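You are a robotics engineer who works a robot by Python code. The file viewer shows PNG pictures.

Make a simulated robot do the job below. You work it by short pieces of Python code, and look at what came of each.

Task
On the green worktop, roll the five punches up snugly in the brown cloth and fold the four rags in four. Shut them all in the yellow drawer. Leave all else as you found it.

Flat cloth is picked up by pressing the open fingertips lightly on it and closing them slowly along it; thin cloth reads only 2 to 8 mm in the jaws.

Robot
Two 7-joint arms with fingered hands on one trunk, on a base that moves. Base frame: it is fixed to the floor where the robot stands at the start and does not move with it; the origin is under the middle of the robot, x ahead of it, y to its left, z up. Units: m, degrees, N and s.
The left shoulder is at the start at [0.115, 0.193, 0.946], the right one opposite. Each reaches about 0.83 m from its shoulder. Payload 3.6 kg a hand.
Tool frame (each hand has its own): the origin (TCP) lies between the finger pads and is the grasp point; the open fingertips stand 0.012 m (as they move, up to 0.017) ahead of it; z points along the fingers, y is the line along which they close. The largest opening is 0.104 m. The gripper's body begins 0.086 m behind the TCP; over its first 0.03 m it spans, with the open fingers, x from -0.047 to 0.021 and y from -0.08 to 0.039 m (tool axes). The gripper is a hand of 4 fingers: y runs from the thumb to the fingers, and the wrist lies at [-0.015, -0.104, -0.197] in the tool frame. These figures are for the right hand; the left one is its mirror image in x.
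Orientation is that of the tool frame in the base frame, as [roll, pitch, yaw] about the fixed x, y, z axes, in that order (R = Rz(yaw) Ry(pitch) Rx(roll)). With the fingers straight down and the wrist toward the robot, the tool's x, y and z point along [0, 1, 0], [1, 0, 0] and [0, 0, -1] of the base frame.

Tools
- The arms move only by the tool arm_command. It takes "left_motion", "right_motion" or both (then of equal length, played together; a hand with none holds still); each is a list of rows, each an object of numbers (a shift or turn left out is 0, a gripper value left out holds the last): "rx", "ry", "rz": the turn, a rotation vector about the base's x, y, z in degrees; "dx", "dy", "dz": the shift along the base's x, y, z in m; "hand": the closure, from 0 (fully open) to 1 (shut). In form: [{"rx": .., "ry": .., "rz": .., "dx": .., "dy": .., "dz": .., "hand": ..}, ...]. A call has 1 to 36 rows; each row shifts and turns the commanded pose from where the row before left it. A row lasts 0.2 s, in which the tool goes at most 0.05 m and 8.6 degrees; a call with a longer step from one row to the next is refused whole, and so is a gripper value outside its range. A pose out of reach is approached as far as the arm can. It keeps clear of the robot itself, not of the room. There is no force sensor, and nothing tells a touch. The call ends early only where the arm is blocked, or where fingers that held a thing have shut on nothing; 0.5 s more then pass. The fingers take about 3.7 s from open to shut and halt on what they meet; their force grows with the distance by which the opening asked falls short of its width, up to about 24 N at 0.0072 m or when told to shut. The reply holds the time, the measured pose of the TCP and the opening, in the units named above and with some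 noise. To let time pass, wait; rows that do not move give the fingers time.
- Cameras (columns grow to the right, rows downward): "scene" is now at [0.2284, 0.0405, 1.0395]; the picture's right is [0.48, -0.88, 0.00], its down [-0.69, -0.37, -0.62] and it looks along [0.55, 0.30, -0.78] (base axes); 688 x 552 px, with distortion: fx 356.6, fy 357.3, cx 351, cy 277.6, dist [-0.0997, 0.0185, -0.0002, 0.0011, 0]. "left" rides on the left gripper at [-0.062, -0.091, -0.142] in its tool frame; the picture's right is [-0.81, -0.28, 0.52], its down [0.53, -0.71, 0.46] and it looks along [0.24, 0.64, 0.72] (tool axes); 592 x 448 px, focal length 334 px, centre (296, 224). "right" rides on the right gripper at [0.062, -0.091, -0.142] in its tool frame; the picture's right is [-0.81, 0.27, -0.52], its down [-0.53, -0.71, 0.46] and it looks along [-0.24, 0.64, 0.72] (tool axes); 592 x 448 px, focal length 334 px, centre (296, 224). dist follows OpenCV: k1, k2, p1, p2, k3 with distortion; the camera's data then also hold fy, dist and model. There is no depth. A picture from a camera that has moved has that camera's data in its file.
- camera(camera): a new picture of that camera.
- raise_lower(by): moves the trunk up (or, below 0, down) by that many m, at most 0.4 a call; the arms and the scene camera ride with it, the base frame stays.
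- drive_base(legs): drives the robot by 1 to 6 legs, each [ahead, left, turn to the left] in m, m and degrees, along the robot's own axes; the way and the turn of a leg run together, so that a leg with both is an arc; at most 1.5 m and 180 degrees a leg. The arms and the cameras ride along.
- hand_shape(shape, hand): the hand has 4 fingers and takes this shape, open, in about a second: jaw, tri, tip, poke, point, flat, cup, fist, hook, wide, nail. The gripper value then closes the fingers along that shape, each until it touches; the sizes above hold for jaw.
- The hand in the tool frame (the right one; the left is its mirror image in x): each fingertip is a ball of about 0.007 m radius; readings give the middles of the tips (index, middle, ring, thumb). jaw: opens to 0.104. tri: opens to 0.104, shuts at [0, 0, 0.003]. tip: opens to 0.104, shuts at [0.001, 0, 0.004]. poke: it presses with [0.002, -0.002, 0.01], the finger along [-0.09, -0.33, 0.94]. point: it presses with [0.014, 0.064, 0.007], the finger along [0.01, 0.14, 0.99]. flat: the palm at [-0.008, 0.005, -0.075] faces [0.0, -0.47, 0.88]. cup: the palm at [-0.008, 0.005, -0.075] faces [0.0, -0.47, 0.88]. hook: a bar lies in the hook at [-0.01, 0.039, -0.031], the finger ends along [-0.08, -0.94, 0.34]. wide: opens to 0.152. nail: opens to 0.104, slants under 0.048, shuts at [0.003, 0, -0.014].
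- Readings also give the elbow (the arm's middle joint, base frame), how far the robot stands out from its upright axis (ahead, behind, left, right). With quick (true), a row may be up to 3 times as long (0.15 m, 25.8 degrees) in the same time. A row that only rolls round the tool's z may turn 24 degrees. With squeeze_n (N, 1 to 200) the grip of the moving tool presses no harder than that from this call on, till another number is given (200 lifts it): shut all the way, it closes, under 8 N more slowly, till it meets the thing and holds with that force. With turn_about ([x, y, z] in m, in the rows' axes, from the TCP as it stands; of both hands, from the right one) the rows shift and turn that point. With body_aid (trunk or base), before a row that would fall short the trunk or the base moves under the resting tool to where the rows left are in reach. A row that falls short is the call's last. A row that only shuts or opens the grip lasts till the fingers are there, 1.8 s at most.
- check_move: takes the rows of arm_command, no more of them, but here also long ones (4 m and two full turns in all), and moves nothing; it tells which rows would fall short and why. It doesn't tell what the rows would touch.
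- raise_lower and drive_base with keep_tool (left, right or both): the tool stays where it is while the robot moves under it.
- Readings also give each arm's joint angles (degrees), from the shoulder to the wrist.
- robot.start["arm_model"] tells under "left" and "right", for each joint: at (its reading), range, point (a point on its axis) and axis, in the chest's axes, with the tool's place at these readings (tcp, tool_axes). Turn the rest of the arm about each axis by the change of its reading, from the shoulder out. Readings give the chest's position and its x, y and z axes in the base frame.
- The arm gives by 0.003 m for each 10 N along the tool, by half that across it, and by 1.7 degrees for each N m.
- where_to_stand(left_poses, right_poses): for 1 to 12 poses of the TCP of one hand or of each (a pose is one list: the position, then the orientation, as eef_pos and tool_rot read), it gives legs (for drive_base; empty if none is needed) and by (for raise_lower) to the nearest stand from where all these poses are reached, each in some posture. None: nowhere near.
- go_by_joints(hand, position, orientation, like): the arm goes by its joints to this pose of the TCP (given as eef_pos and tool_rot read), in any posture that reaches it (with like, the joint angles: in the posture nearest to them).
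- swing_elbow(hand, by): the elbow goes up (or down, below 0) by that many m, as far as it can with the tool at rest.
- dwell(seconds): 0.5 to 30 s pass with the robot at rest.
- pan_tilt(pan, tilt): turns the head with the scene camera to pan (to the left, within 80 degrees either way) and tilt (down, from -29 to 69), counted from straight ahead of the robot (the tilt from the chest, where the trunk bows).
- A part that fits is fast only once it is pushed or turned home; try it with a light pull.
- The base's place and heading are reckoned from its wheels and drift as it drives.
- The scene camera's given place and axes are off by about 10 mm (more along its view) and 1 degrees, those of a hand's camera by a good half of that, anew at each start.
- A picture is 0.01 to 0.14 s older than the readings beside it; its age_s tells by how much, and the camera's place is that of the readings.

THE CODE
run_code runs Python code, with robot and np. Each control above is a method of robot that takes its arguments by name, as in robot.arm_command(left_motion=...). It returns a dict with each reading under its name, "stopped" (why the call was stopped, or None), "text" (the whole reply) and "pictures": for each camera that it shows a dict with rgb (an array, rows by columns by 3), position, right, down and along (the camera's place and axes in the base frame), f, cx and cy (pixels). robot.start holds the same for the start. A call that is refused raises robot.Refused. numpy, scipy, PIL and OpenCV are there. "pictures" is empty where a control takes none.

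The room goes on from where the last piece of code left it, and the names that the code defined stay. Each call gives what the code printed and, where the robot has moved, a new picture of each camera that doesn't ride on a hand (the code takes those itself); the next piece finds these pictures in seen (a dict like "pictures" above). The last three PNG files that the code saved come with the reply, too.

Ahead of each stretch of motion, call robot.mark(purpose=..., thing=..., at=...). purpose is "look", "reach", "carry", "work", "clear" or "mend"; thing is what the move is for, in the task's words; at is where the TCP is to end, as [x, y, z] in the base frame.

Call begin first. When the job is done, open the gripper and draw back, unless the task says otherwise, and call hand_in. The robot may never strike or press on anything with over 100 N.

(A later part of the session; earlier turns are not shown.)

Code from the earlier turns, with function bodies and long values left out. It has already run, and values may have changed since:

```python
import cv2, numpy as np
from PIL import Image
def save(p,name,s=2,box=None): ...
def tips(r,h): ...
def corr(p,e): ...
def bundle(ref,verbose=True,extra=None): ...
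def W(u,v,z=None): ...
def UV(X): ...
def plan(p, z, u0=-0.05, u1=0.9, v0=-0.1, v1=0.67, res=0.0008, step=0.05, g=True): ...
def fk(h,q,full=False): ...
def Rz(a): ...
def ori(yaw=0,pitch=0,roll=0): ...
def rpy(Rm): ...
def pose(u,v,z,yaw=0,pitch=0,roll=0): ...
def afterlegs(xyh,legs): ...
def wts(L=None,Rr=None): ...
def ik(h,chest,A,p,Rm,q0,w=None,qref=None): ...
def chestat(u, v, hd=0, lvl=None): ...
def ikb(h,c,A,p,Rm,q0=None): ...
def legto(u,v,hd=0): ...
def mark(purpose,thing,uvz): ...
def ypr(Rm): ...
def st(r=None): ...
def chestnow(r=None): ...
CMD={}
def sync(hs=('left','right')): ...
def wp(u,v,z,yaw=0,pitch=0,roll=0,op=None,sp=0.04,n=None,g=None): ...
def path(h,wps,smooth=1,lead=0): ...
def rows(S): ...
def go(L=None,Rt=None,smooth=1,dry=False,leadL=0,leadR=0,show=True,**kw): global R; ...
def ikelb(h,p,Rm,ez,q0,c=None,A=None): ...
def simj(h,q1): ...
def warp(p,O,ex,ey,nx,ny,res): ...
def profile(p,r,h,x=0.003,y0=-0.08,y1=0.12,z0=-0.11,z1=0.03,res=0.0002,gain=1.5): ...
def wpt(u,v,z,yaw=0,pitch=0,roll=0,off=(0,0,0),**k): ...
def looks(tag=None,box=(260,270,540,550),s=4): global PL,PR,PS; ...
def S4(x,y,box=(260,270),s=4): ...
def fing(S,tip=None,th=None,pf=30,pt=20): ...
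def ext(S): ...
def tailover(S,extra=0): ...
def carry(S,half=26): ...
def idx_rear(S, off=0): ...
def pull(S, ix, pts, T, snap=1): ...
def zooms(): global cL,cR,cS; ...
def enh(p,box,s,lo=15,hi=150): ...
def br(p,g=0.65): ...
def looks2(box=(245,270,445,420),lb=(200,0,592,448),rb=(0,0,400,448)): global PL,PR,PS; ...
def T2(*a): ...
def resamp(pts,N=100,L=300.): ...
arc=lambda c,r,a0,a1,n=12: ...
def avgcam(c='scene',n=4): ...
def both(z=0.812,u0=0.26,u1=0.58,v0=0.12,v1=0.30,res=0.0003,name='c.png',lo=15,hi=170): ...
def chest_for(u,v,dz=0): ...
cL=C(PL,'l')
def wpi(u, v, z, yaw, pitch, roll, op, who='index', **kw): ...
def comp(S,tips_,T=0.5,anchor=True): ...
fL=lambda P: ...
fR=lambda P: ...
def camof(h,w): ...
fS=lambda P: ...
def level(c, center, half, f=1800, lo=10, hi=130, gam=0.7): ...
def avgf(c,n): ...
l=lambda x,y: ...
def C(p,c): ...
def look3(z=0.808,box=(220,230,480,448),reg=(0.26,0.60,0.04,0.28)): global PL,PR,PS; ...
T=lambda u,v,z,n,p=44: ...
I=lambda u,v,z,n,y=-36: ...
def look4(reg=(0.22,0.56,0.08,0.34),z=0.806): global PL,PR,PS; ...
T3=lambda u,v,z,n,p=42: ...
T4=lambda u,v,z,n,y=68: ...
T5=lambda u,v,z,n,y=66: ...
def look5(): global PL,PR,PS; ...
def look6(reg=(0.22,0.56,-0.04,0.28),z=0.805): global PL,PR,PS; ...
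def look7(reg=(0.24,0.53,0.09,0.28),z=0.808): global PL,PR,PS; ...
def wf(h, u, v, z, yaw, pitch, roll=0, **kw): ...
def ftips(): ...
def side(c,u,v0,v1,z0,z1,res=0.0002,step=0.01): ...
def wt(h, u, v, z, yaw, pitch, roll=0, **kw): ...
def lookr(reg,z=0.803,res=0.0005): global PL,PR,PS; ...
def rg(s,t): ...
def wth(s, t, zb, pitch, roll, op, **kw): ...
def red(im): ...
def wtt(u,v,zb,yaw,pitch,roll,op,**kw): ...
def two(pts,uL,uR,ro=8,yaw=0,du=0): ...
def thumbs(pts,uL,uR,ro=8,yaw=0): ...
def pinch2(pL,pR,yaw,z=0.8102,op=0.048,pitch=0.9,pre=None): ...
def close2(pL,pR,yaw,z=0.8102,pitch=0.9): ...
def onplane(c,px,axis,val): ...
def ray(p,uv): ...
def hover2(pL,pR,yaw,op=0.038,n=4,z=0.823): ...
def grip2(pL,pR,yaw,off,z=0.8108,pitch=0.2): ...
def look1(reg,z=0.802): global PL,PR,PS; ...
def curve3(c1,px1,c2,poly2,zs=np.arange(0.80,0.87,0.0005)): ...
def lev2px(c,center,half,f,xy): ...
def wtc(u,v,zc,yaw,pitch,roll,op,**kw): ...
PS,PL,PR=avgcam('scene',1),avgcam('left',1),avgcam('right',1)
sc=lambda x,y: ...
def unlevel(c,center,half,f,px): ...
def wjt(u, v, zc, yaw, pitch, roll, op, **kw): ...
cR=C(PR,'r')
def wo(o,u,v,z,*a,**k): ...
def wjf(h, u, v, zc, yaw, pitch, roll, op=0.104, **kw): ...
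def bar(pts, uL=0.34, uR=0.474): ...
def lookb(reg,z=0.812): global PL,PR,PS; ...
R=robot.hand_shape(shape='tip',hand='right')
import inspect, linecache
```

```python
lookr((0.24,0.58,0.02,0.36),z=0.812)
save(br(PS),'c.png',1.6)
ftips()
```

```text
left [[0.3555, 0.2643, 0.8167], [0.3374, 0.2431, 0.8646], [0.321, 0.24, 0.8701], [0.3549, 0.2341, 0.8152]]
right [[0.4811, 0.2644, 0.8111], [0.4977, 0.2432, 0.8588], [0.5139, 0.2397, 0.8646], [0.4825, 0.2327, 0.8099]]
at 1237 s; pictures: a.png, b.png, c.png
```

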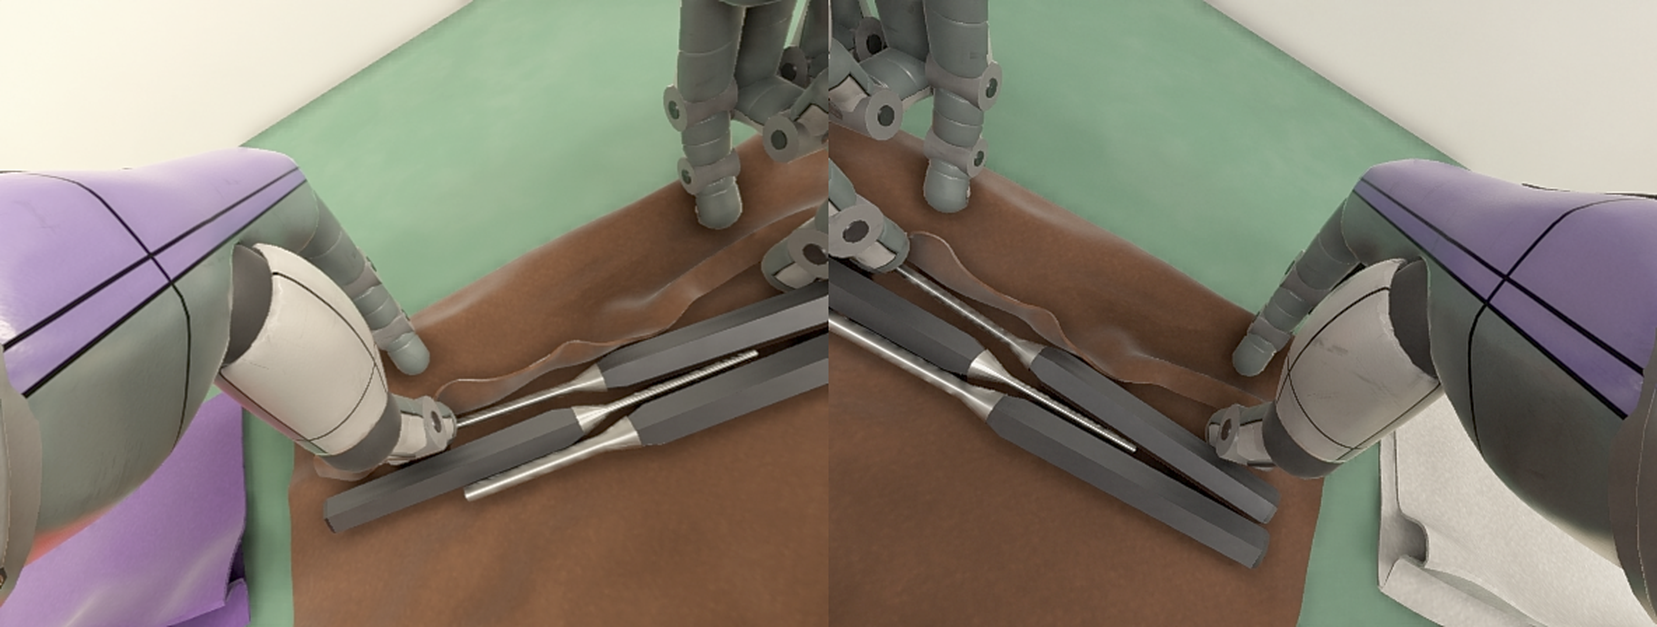

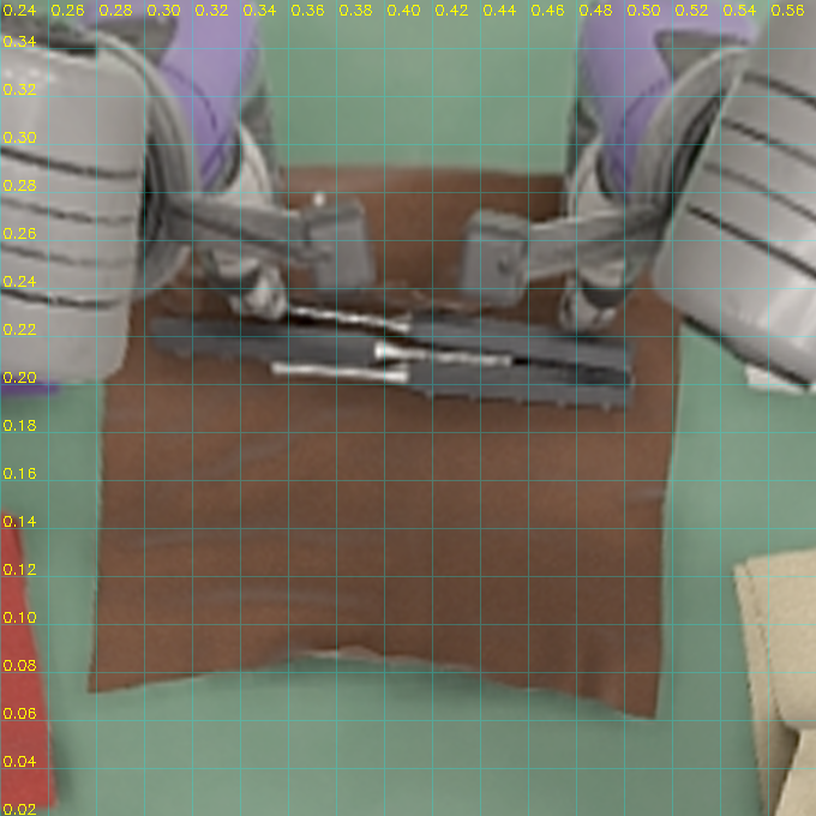

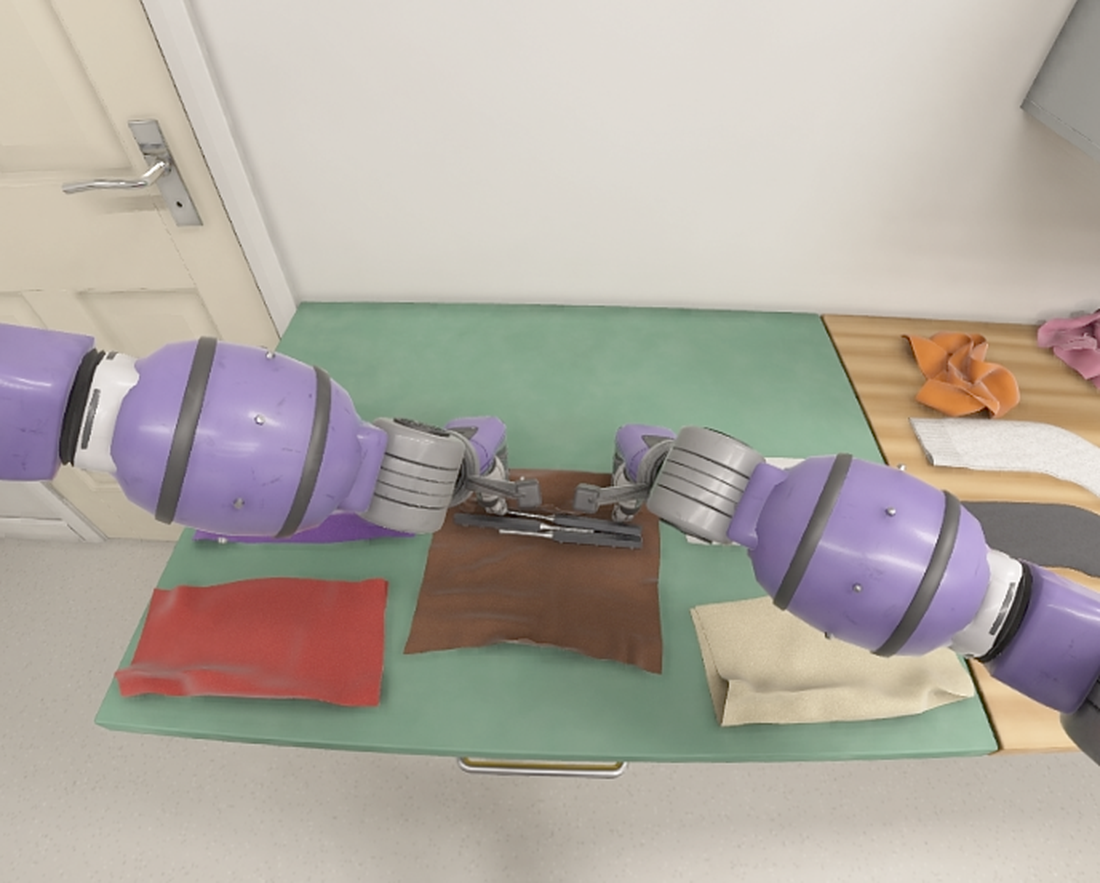

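```python
a=level(cL,W(0.355,0.25,0.812),(400,300),f=1500,lo=5,hi=160)
b=level(cR,W(0.482,0.25,0.812),(400,300),f=1500,lo=5,hi=160)
Image.fromarray(np.hstack([a,b])).save('a.png')
a=level(cL,W(0.46,0.25,0.812),(400,300),f=2000,lo=5,hi=160)
b=level(cR,W(0.375,0.25,0.812),(400,300),f=2000,lo=5,hi=160)
Image.fromarray(np.hstack([a,b])).save('b.png')
print(UV(cL['position']),UV(cR['position']))
```

```text
[0.3881 0.1462 0.9589] [0.4414 0.1458 0.9574]
at 1237 s; pictures: a.png, b.png
```

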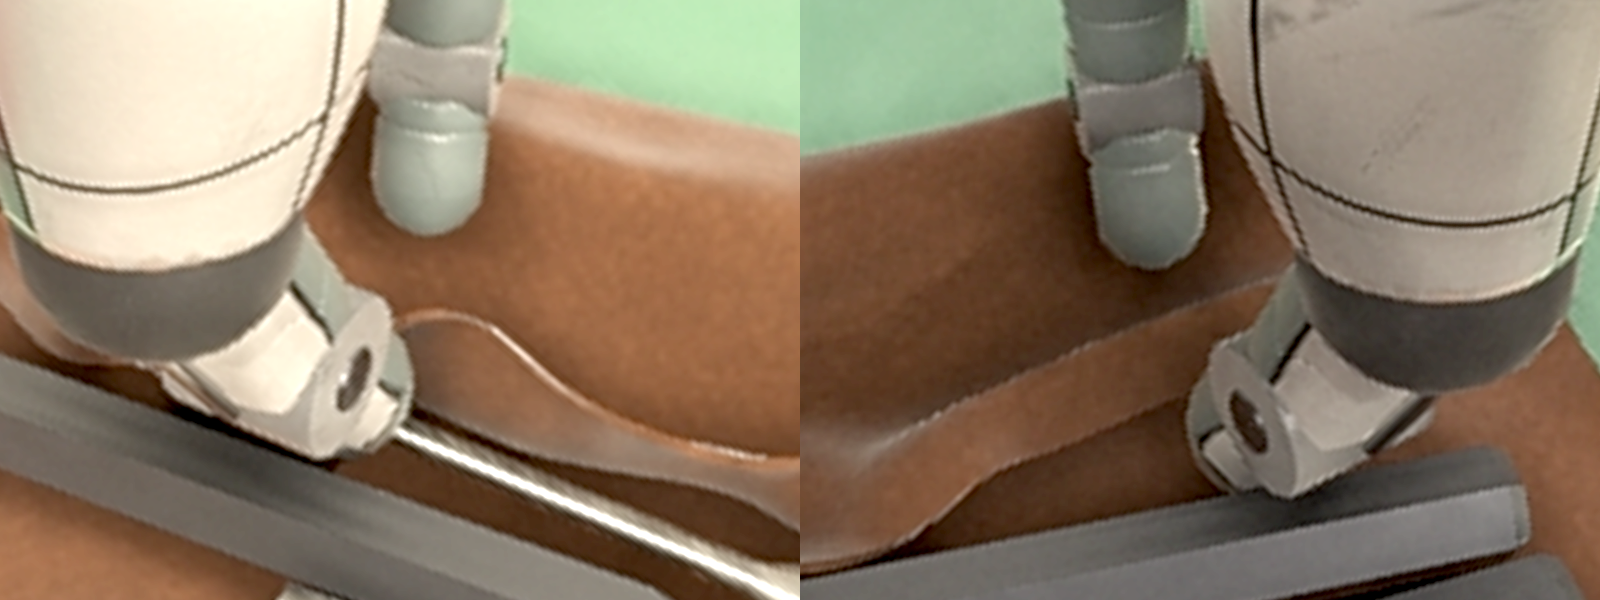

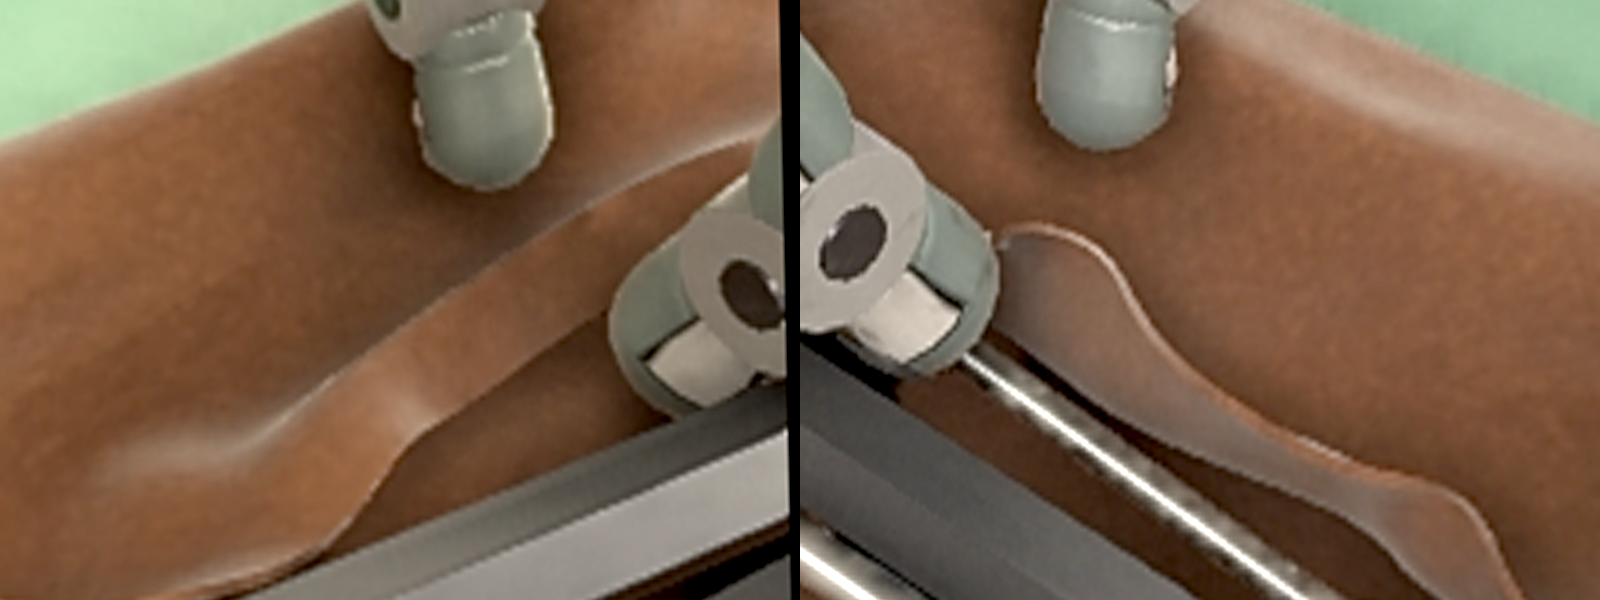

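```python
mark('work','brown cloth',(0.418,0.25,0.818))
cl=UV(CMD['left'][0]);cr=UV(CMD['right'][0]);print(cl,cr)
try:
    go(L=[wp(cl[0],cl[1],cl[2]-0.0012,0,3,8,g=1,n=5),wp(cl[0],cl[1],cl[2]-0.0008,0,3,8,g=1,n=2)],
       Rt=[wp(cr[0],cr[1]-0.001,cr[2]+0.0003,0,2.5,-8,g=1,n=5),wp(cr[0],cr[1]-0.001,cr[2]+0.0008,0,2.5,-8,g=1,n=2)],smooth=0,squeeze_n=7)
except RuntimeError as e: print(e)
ftips()
lookb((0.24,0.58,0.02,0.36))
a=level(cL,W(0.46,0.25,0.812),(400,300),f=2000,lo=5,hi=160)
b=level(cR,W(0.375,0.25,0.812),(400,300),f=2000,lo=5,hi=160)
Image.fromarray(np.hstack([a,b])).save('c.png')
```

```text
[0.3535 0.2507 0.8183] [0.4825 0.2493 0.8146]
left uvz [0.3538 0.2504 0.8185] ypr [-0.2  2.9  8.1] open 0.0055 tip q [ 100.   28. -121.   95.   23.  -48.  109.] elb [0.09 0.04 1.18]
right uvz [0.4831 0.2484 0.8149] ypr [ 0.   2.7 -7.7] open 0.0099 tip q [ 64.  34. -71.  96.  17. -60.  72.] elb [ 0.75 -0.03  1.05]
t 1238.7 base [ 0.4173 -0.2785] 0.3 chest [ 0.4148 -0.2511  1.2492]
 err left [ 0.3 -0.3  1. ] tips z [0.8104 0.8648 0.8701 0.8093]
 err right [ 0.6  0.1 -0.5] tips z [0.8069 0.8641 0.8701 0.8068]
left [[0.356, 0.256, 0.8174], [0.3374, 0.2457, 0.8718], [0.3196, 0.2426, 0.8771], [0.3531, 0.2437, 0.8163]]
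right [[0.4809, 0.2548, 0.8139], [0.4983, 0.2434, 0.8711], [0.5161, 0.2414, 0.8771], [0.4825, 0.2424, 0.8138]]
at 1239 s; pictures: scene, a.png, b.png, c.png
```

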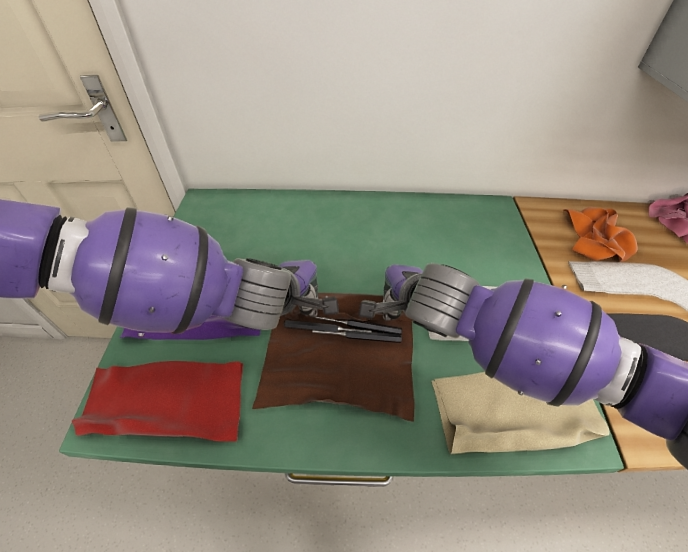

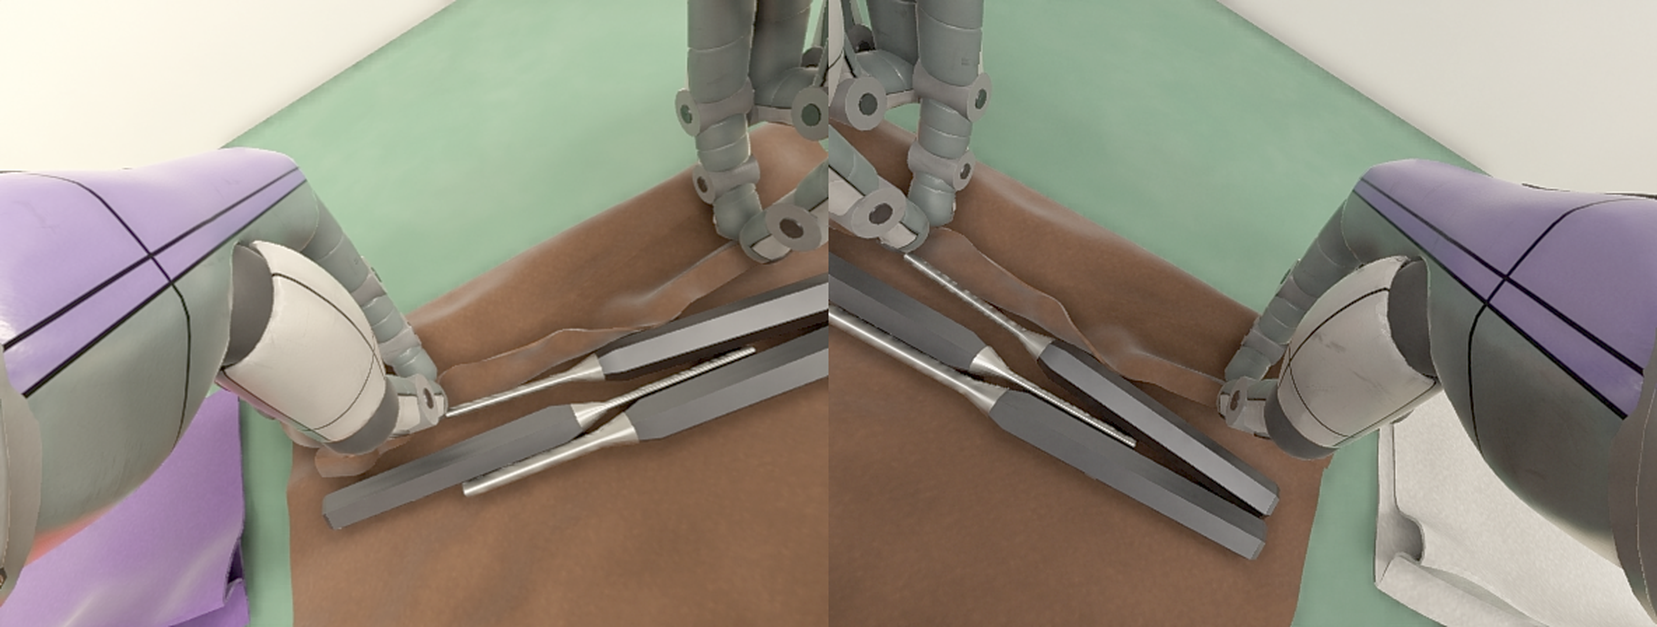

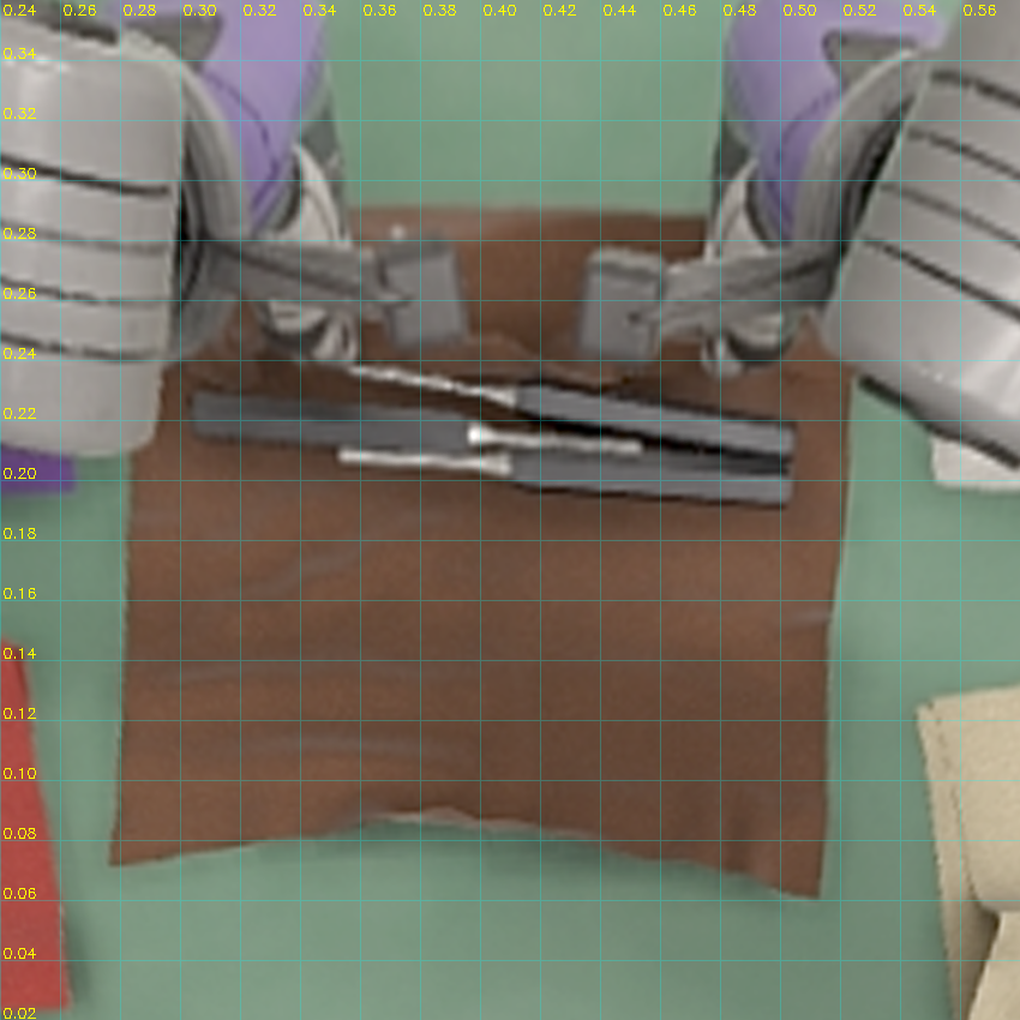

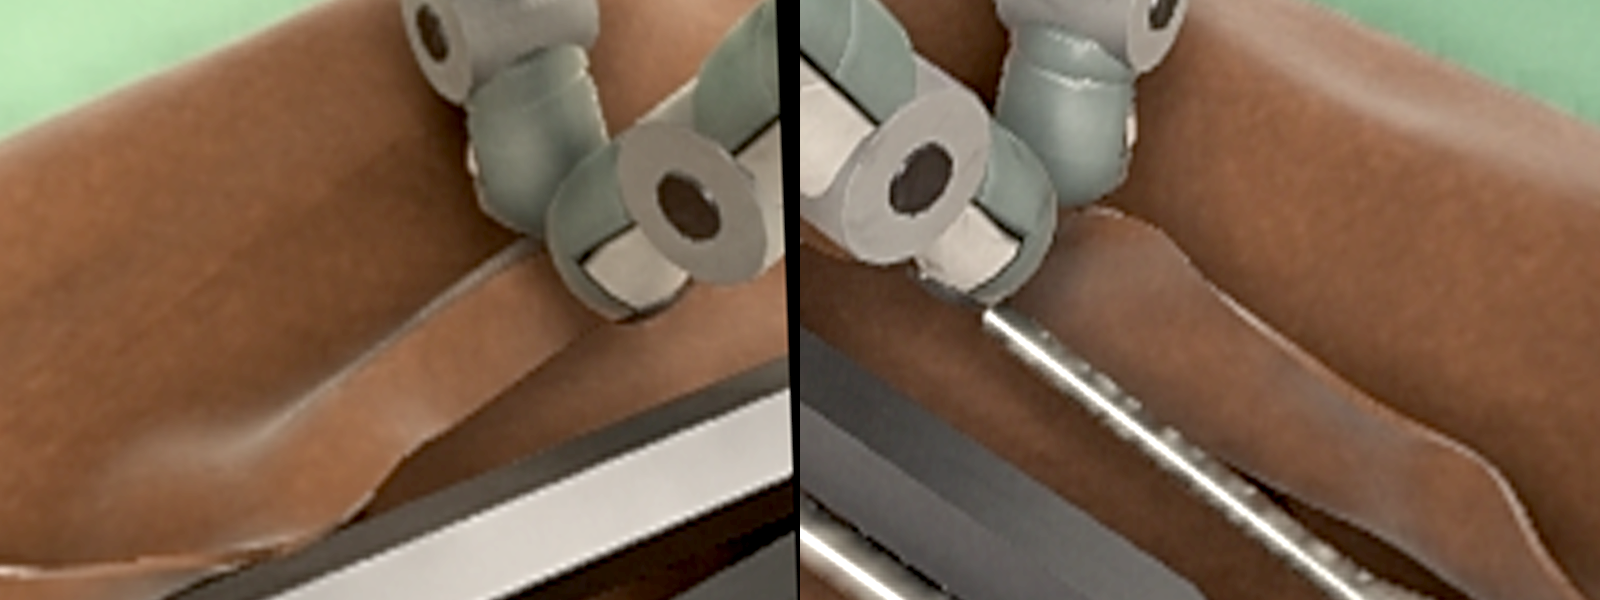

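```python
mark('work','brown cloth',(0.418,0.246,0.835))
go(**two([(0.246,0.834,8,4)],0.3535,0.4825))
ftips()
lookb((0.24,0.58,0.02,0.36))
a=level(cL,W(0.46,0.25,0.818),(400,300),f=1500,lo=5,hi=160)
b=level(cR,W(0.375,0.25,0.818),(400,300),f=1500,lo=5,hi=160)
Image.fromarray(np.hstack([a,b])).save('c.png')
```

```text
STOPPED: stopped in row 4 (right hand): the held thing left the tool; the commanded pose is now the measured one
left uvz [0.3541 0.2457 0.8351] ypr [-0.2  8.2  8.1] open 0.0 tip q [ 100.   30. -121.  101.   15.  -54.  114.] elb [0.08 0.04 1.18]
right uvz [0.483  0.2453 0.8339] ypr [ 0.   7.9 -7.7] open 0.0 tip q [ 62.  35. -70. 102.  10. -62.  75.] elb [ 0.76 -0.04  1.05]
t 1239.8 base [ 0.4173 -0.2785] 0.3 chest [ 0.4149 -0.2513  1.2493]
Traceback (most recent call last):
  File "code410", line 2, in <module>
    go(**two([(0.246,0.834,8,4)],0.3535,0.4825))
    ~~^^^^^^^^^^^^^^^^^^^^^^^^^^^^^^^^^^^^^^^^^^
  File "code14", line 51, in go
    st();sync(list(S));raise RuntimeError('stopped: '+str(R['stopped']))
                       ^^^^^^^^^^^^^^^^^^^^^^^^^^^^^^^^^^^^^^^^^^^^^^^^^
RuntimeError: stopped: stopped in row 4 (right hand): the held thing left the tool; the commanded pose is now the measured one
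at 1240 s; pictures: scene
```

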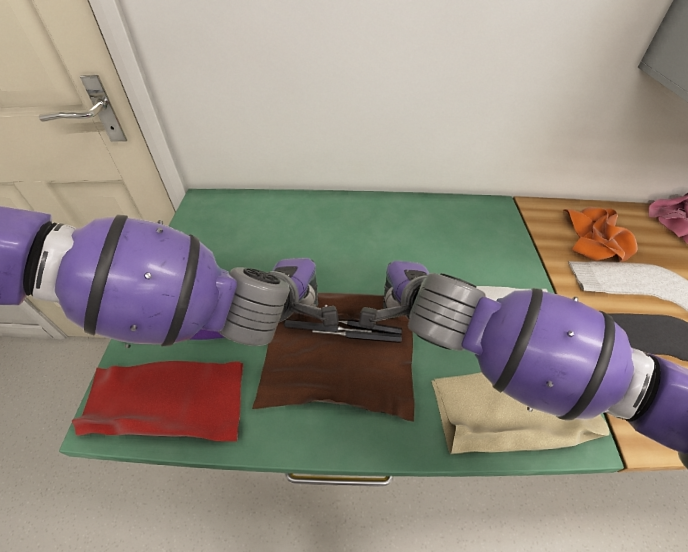

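```python
ftips()
lookb((0.24,0.58,0.02,0.36))
a=level(cL,W(0.44,0.25,0.812),(400,300),f=1300,lo=5,hi=160)
b=level(cR,W(0.39,0.25,0.812),(400,300),f=1300,lo=5,hi=160)
Image.fromarray(np.hstack([a,b])).save('c.png')
```

```text
left [[0.3573, 0.2509, 0.8316], [0.3388, 0.2357, 0.8793], [0.3217, 0.2315, 0.8845], [0.3545, 0.2393, 0.8312]]
right [[0.4802, 0.2503, 0.8307], [0.4974, 0.2351, 0.8795], [0.5151, 0.231, 0.884], [0.4827, 0.2403, 0.8309]]
at 1240 s; pictures: a.png, b.png, c.png
```

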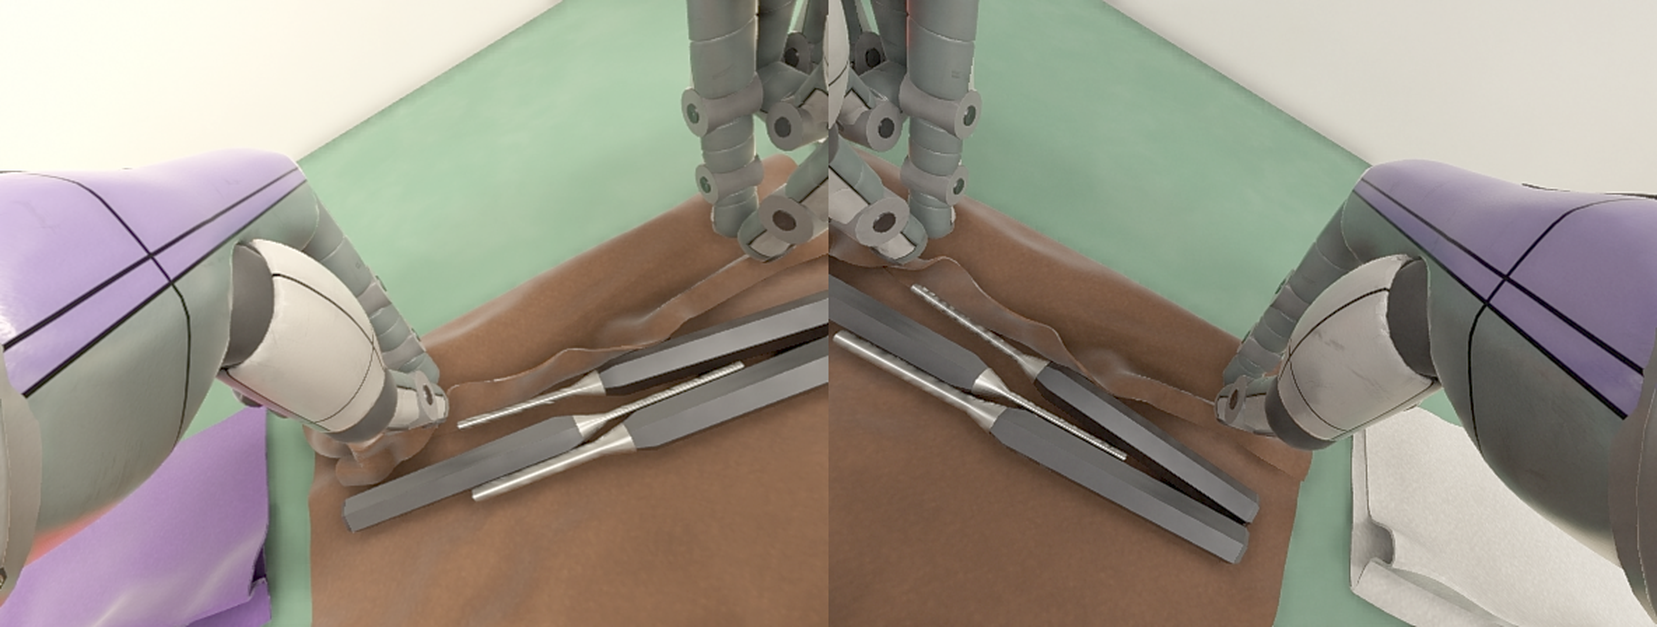

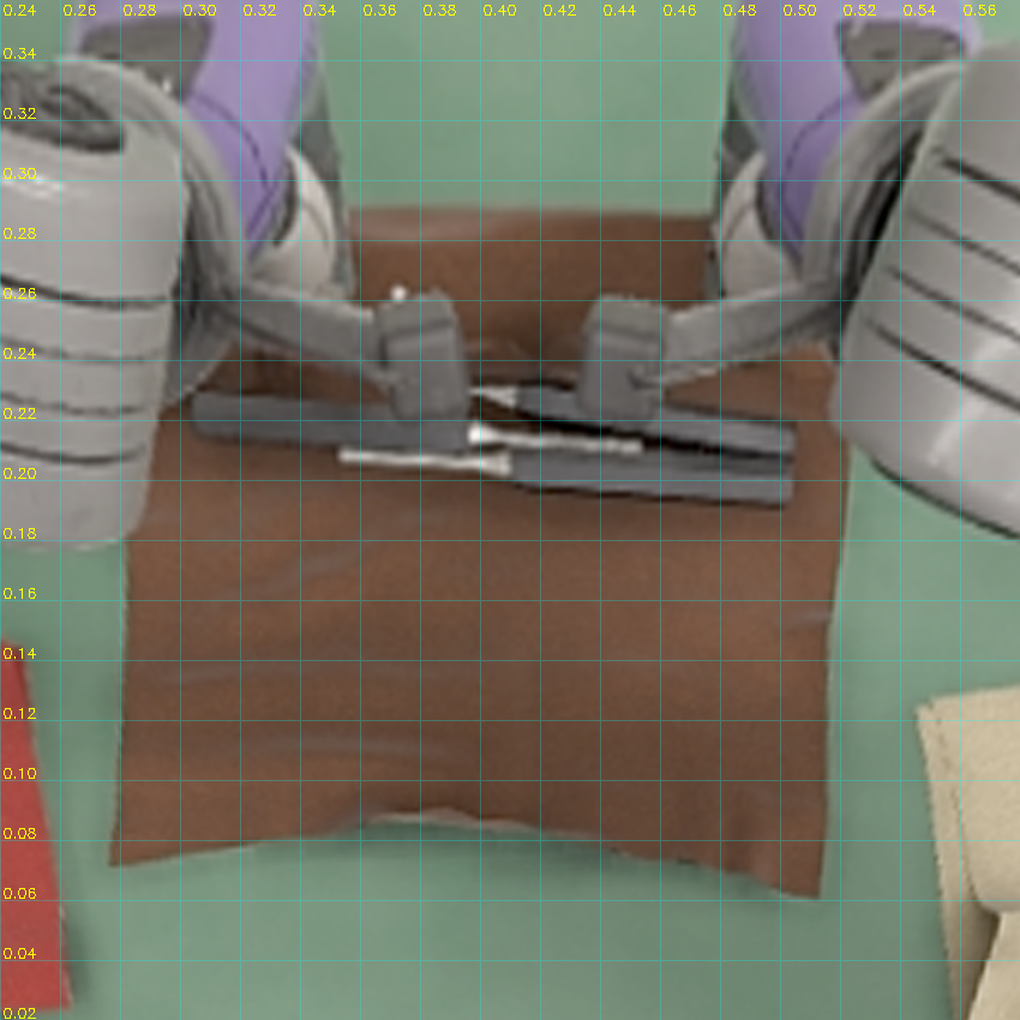

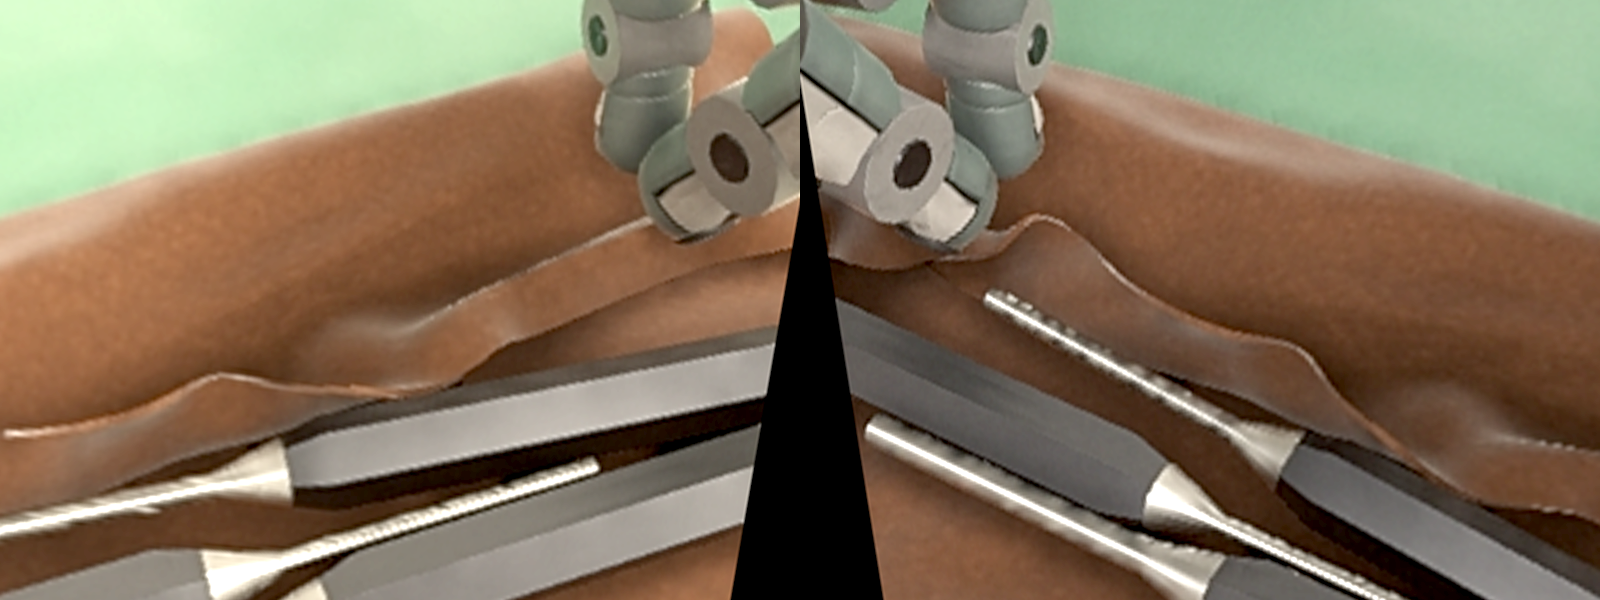

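```python
b=bar([(0.295,0.845,0.303,0.845,4)])
print(UV(b['L'][0]['p']),UV(b['Rt'][0]['p']))
b=bar([(0.375,0.8165,0.385,0.8165,4)])
print(UV(b['L'][0]['p']),UV(b['Rt'][0]['p']))
B=bar([(0.295,0.845,0.303,0.845,4),(0.295,0.8208,0.303,0.8208,3),(0.375,0.8165,0.385,0.8165,6),(0.375,0.845,0.385,0.845,2),(0.18,0.84,0.18,0.84,6),(0.18,0.812,0.18,0.812,2)])
print(go(L=[wp(0.315,0.25,0.865,0,16,0,n=4)]+B['L'],Rt=[wp(0.505,0.255,0.865,0,16,0,n=4)]+B['Rt'],dry=True))
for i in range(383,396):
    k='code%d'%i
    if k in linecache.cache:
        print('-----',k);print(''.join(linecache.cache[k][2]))
```

```text
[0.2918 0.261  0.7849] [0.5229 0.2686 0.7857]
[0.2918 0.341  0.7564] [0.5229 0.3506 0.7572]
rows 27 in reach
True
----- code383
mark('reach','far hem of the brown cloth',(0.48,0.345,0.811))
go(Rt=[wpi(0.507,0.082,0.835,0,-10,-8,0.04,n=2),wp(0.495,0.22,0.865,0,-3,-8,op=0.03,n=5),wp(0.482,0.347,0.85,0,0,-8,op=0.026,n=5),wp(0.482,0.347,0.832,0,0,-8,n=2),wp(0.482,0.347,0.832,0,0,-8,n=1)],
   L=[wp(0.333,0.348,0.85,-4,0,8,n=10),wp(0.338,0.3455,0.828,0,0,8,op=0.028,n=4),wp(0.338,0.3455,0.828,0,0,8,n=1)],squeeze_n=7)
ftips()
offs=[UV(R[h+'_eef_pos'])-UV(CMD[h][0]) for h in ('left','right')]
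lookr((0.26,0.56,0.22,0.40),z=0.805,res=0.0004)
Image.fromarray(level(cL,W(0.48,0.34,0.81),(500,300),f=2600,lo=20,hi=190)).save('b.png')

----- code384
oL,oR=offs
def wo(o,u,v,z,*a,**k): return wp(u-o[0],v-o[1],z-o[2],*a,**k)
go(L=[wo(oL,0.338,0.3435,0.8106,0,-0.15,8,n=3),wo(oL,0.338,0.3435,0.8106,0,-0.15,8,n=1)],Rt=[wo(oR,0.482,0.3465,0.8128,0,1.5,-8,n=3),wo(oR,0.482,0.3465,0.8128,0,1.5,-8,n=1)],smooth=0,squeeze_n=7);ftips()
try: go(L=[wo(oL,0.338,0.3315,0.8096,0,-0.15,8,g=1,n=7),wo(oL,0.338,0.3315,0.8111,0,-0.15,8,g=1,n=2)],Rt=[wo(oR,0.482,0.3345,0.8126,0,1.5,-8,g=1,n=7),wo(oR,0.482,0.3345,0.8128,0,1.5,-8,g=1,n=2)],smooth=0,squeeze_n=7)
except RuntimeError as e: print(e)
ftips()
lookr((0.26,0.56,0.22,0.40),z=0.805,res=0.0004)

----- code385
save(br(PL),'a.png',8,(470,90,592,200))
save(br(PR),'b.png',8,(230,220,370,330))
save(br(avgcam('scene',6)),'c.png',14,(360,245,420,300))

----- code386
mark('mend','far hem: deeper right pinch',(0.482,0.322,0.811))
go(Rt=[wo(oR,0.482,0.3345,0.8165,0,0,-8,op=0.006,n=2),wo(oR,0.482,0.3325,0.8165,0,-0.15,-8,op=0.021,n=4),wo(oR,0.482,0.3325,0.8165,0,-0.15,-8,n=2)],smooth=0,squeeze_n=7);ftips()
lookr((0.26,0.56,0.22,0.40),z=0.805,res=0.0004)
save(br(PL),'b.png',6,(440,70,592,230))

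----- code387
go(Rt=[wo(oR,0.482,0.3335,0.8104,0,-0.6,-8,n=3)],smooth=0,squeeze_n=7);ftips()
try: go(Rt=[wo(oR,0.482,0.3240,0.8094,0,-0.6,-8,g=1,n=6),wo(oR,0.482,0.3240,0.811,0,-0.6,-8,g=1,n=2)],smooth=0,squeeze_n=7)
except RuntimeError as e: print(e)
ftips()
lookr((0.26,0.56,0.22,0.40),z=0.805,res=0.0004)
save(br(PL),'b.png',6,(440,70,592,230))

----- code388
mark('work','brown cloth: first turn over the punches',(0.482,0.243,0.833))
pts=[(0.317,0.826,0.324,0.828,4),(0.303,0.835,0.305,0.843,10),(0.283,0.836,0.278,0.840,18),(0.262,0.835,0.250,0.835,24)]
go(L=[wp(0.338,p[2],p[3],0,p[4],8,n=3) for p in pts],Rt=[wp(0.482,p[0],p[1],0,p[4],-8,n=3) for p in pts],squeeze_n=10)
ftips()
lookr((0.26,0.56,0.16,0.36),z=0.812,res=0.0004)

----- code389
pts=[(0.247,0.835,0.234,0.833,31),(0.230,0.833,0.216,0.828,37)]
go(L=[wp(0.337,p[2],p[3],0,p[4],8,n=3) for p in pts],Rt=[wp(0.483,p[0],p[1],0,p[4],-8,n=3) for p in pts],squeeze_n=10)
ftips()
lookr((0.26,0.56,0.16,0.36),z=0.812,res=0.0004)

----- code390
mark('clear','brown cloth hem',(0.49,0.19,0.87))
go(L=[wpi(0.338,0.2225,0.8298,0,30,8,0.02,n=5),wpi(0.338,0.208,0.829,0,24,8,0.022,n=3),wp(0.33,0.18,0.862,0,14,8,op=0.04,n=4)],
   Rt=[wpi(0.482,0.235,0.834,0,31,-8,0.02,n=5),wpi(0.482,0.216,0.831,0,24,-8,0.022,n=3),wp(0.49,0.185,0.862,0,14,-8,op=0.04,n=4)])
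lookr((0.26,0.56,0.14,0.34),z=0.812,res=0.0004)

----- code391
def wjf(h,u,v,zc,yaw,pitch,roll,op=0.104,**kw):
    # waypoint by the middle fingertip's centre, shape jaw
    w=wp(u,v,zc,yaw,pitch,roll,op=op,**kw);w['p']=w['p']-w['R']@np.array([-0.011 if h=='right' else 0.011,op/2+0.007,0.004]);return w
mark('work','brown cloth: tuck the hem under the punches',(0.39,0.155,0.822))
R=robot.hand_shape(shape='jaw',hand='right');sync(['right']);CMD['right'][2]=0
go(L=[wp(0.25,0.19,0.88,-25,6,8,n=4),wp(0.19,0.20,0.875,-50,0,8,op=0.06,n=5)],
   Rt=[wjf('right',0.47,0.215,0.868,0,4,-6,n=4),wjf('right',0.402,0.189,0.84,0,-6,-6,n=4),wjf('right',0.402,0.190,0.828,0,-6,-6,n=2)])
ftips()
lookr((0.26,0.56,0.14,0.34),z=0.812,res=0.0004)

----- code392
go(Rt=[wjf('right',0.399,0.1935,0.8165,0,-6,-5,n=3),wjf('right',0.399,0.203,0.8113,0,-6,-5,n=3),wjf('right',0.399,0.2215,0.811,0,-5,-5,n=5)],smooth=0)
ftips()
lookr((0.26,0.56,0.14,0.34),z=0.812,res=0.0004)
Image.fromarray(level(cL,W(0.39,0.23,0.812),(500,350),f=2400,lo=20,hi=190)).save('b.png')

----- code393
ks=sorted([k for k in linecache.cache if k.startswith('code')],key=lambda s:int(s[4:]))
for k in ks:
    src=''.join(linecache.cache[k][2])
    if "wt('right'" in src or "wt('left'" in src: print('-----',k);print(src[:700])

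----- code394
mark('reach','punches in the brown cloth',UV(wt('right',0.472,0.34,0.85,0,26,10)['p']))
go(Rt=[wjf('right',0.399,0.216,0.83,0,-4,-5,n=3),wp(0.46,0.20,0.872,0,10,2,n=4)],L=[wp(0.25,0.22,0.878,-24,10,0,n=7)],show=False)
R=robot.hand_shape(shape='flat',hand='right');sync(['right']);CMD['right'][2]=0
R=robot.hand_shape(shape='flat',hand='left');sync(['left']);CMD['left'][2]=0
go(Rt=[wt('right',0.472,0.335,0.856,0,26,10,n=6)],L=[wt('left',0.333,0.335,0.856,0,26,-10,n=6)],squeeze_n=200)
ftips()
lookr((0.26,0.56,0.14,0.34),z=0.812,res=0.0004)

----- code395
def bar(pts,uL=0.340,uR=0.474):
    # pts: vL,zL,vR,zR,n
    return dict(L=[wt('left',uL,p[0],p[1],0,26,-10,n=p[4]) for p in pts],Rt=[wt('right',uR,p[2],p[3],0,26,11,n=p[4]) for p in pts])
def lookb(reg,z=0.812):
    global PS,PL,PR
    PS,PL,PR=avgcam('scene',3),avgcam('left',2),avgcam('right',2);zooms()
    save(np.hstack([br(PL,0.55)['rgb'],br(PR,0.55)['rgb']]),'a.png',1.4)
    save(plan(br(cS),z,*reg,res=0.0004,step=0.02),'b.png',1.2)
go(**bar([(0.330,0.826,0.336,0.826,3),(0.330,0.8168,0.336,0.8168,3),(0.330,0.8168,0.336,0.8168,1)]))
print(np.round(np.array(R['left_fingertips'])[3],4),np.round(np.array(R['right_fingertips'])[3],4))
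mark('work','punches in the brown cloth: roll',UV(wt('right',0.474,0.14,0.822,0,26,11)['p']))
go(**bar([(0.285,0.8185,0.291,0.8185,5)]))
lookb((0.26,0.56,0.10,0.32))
at 1240 s; pictures: scene
```

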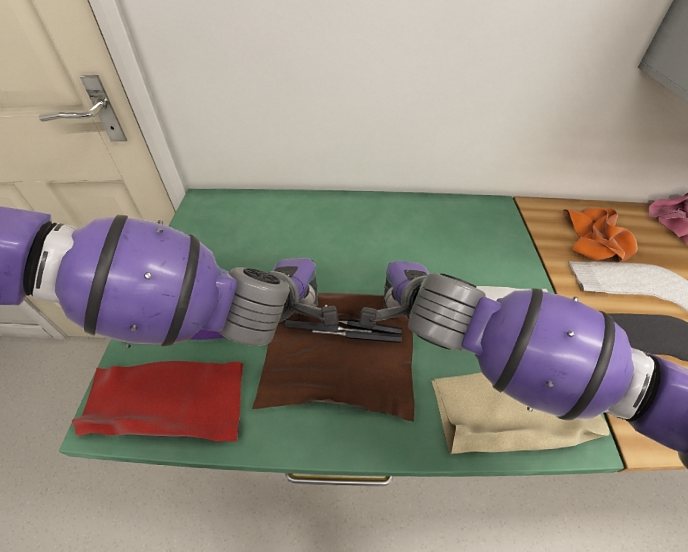

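```python
mark('mend','brown cloth: raise the inner hem onto the rear punches',(0.467,0.314,0.8255))
go(L=[wp(0.346,0.260,0.833,0,5,9,g=1,n=2),wp(0.345,0.2625,0.8255,0,4,9,n=3)],Rt=[wp(0.470,0.267,0.833,0,5,-9,g=1,n=2),wp(0.469,0.2705,0.8245,0,4,-9,n=3)],squeeze_n=12)
ftips()
lookb((0.26,0.56,0.16,0.36))
a=level(cL,W(0.44,0.27,0.812),(400,300),f=1600,lo=5,hi=160)
b=level(cR,W(0.37,0.27,0.812),(400,300),f=1600,lo=5,hi=160)
Image.fromarray(np.hstack([a,b])).save('c.png')
```

```text
left uvz [0.3446 0.2627 0.8252] ypr [-0.1  4.1  9.1] open 0.0 tip q [ 101.   30. -121.   94.   23.  -46.  109.] elb [0.09 0.04 1.18]
right uvz [0.469  0.2705 0.8254] ypr [-0.2  3.9 -9.1] open 0.0006 tip q [ 65.  31. -70.  92.  18. -59.  70.] elb [ 0.74 -0.02  1.05]
t 1241.3 base [ 0.4173 -0.2785] 0.3 chest [ 0.4148 -0.2512  1.2493]
 err left [-0.4  0.2 -0.3] tips z [0.814  0.8673 0.8723 0.8148]
 err right [0.  0.  0.9] tips z [0.8149 0.8691 0.874  0.8158]
left [[0.3473, 0.2668, 0.821], [0.3278, 0.2555, 0.8743], [0.3108, 0.2534, 0.8793], [0.3452, 0.2561, 0.8218]]
right [[0.4662, 0.2754, 0.8219], [0.4853, 0.264, 0.8761], [0.5035, 0.2612, 0.881], [0.4687, 0.2654, 0.8228]]
at 1245 s; pictures: scene, a.png, b.png, c.png
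```

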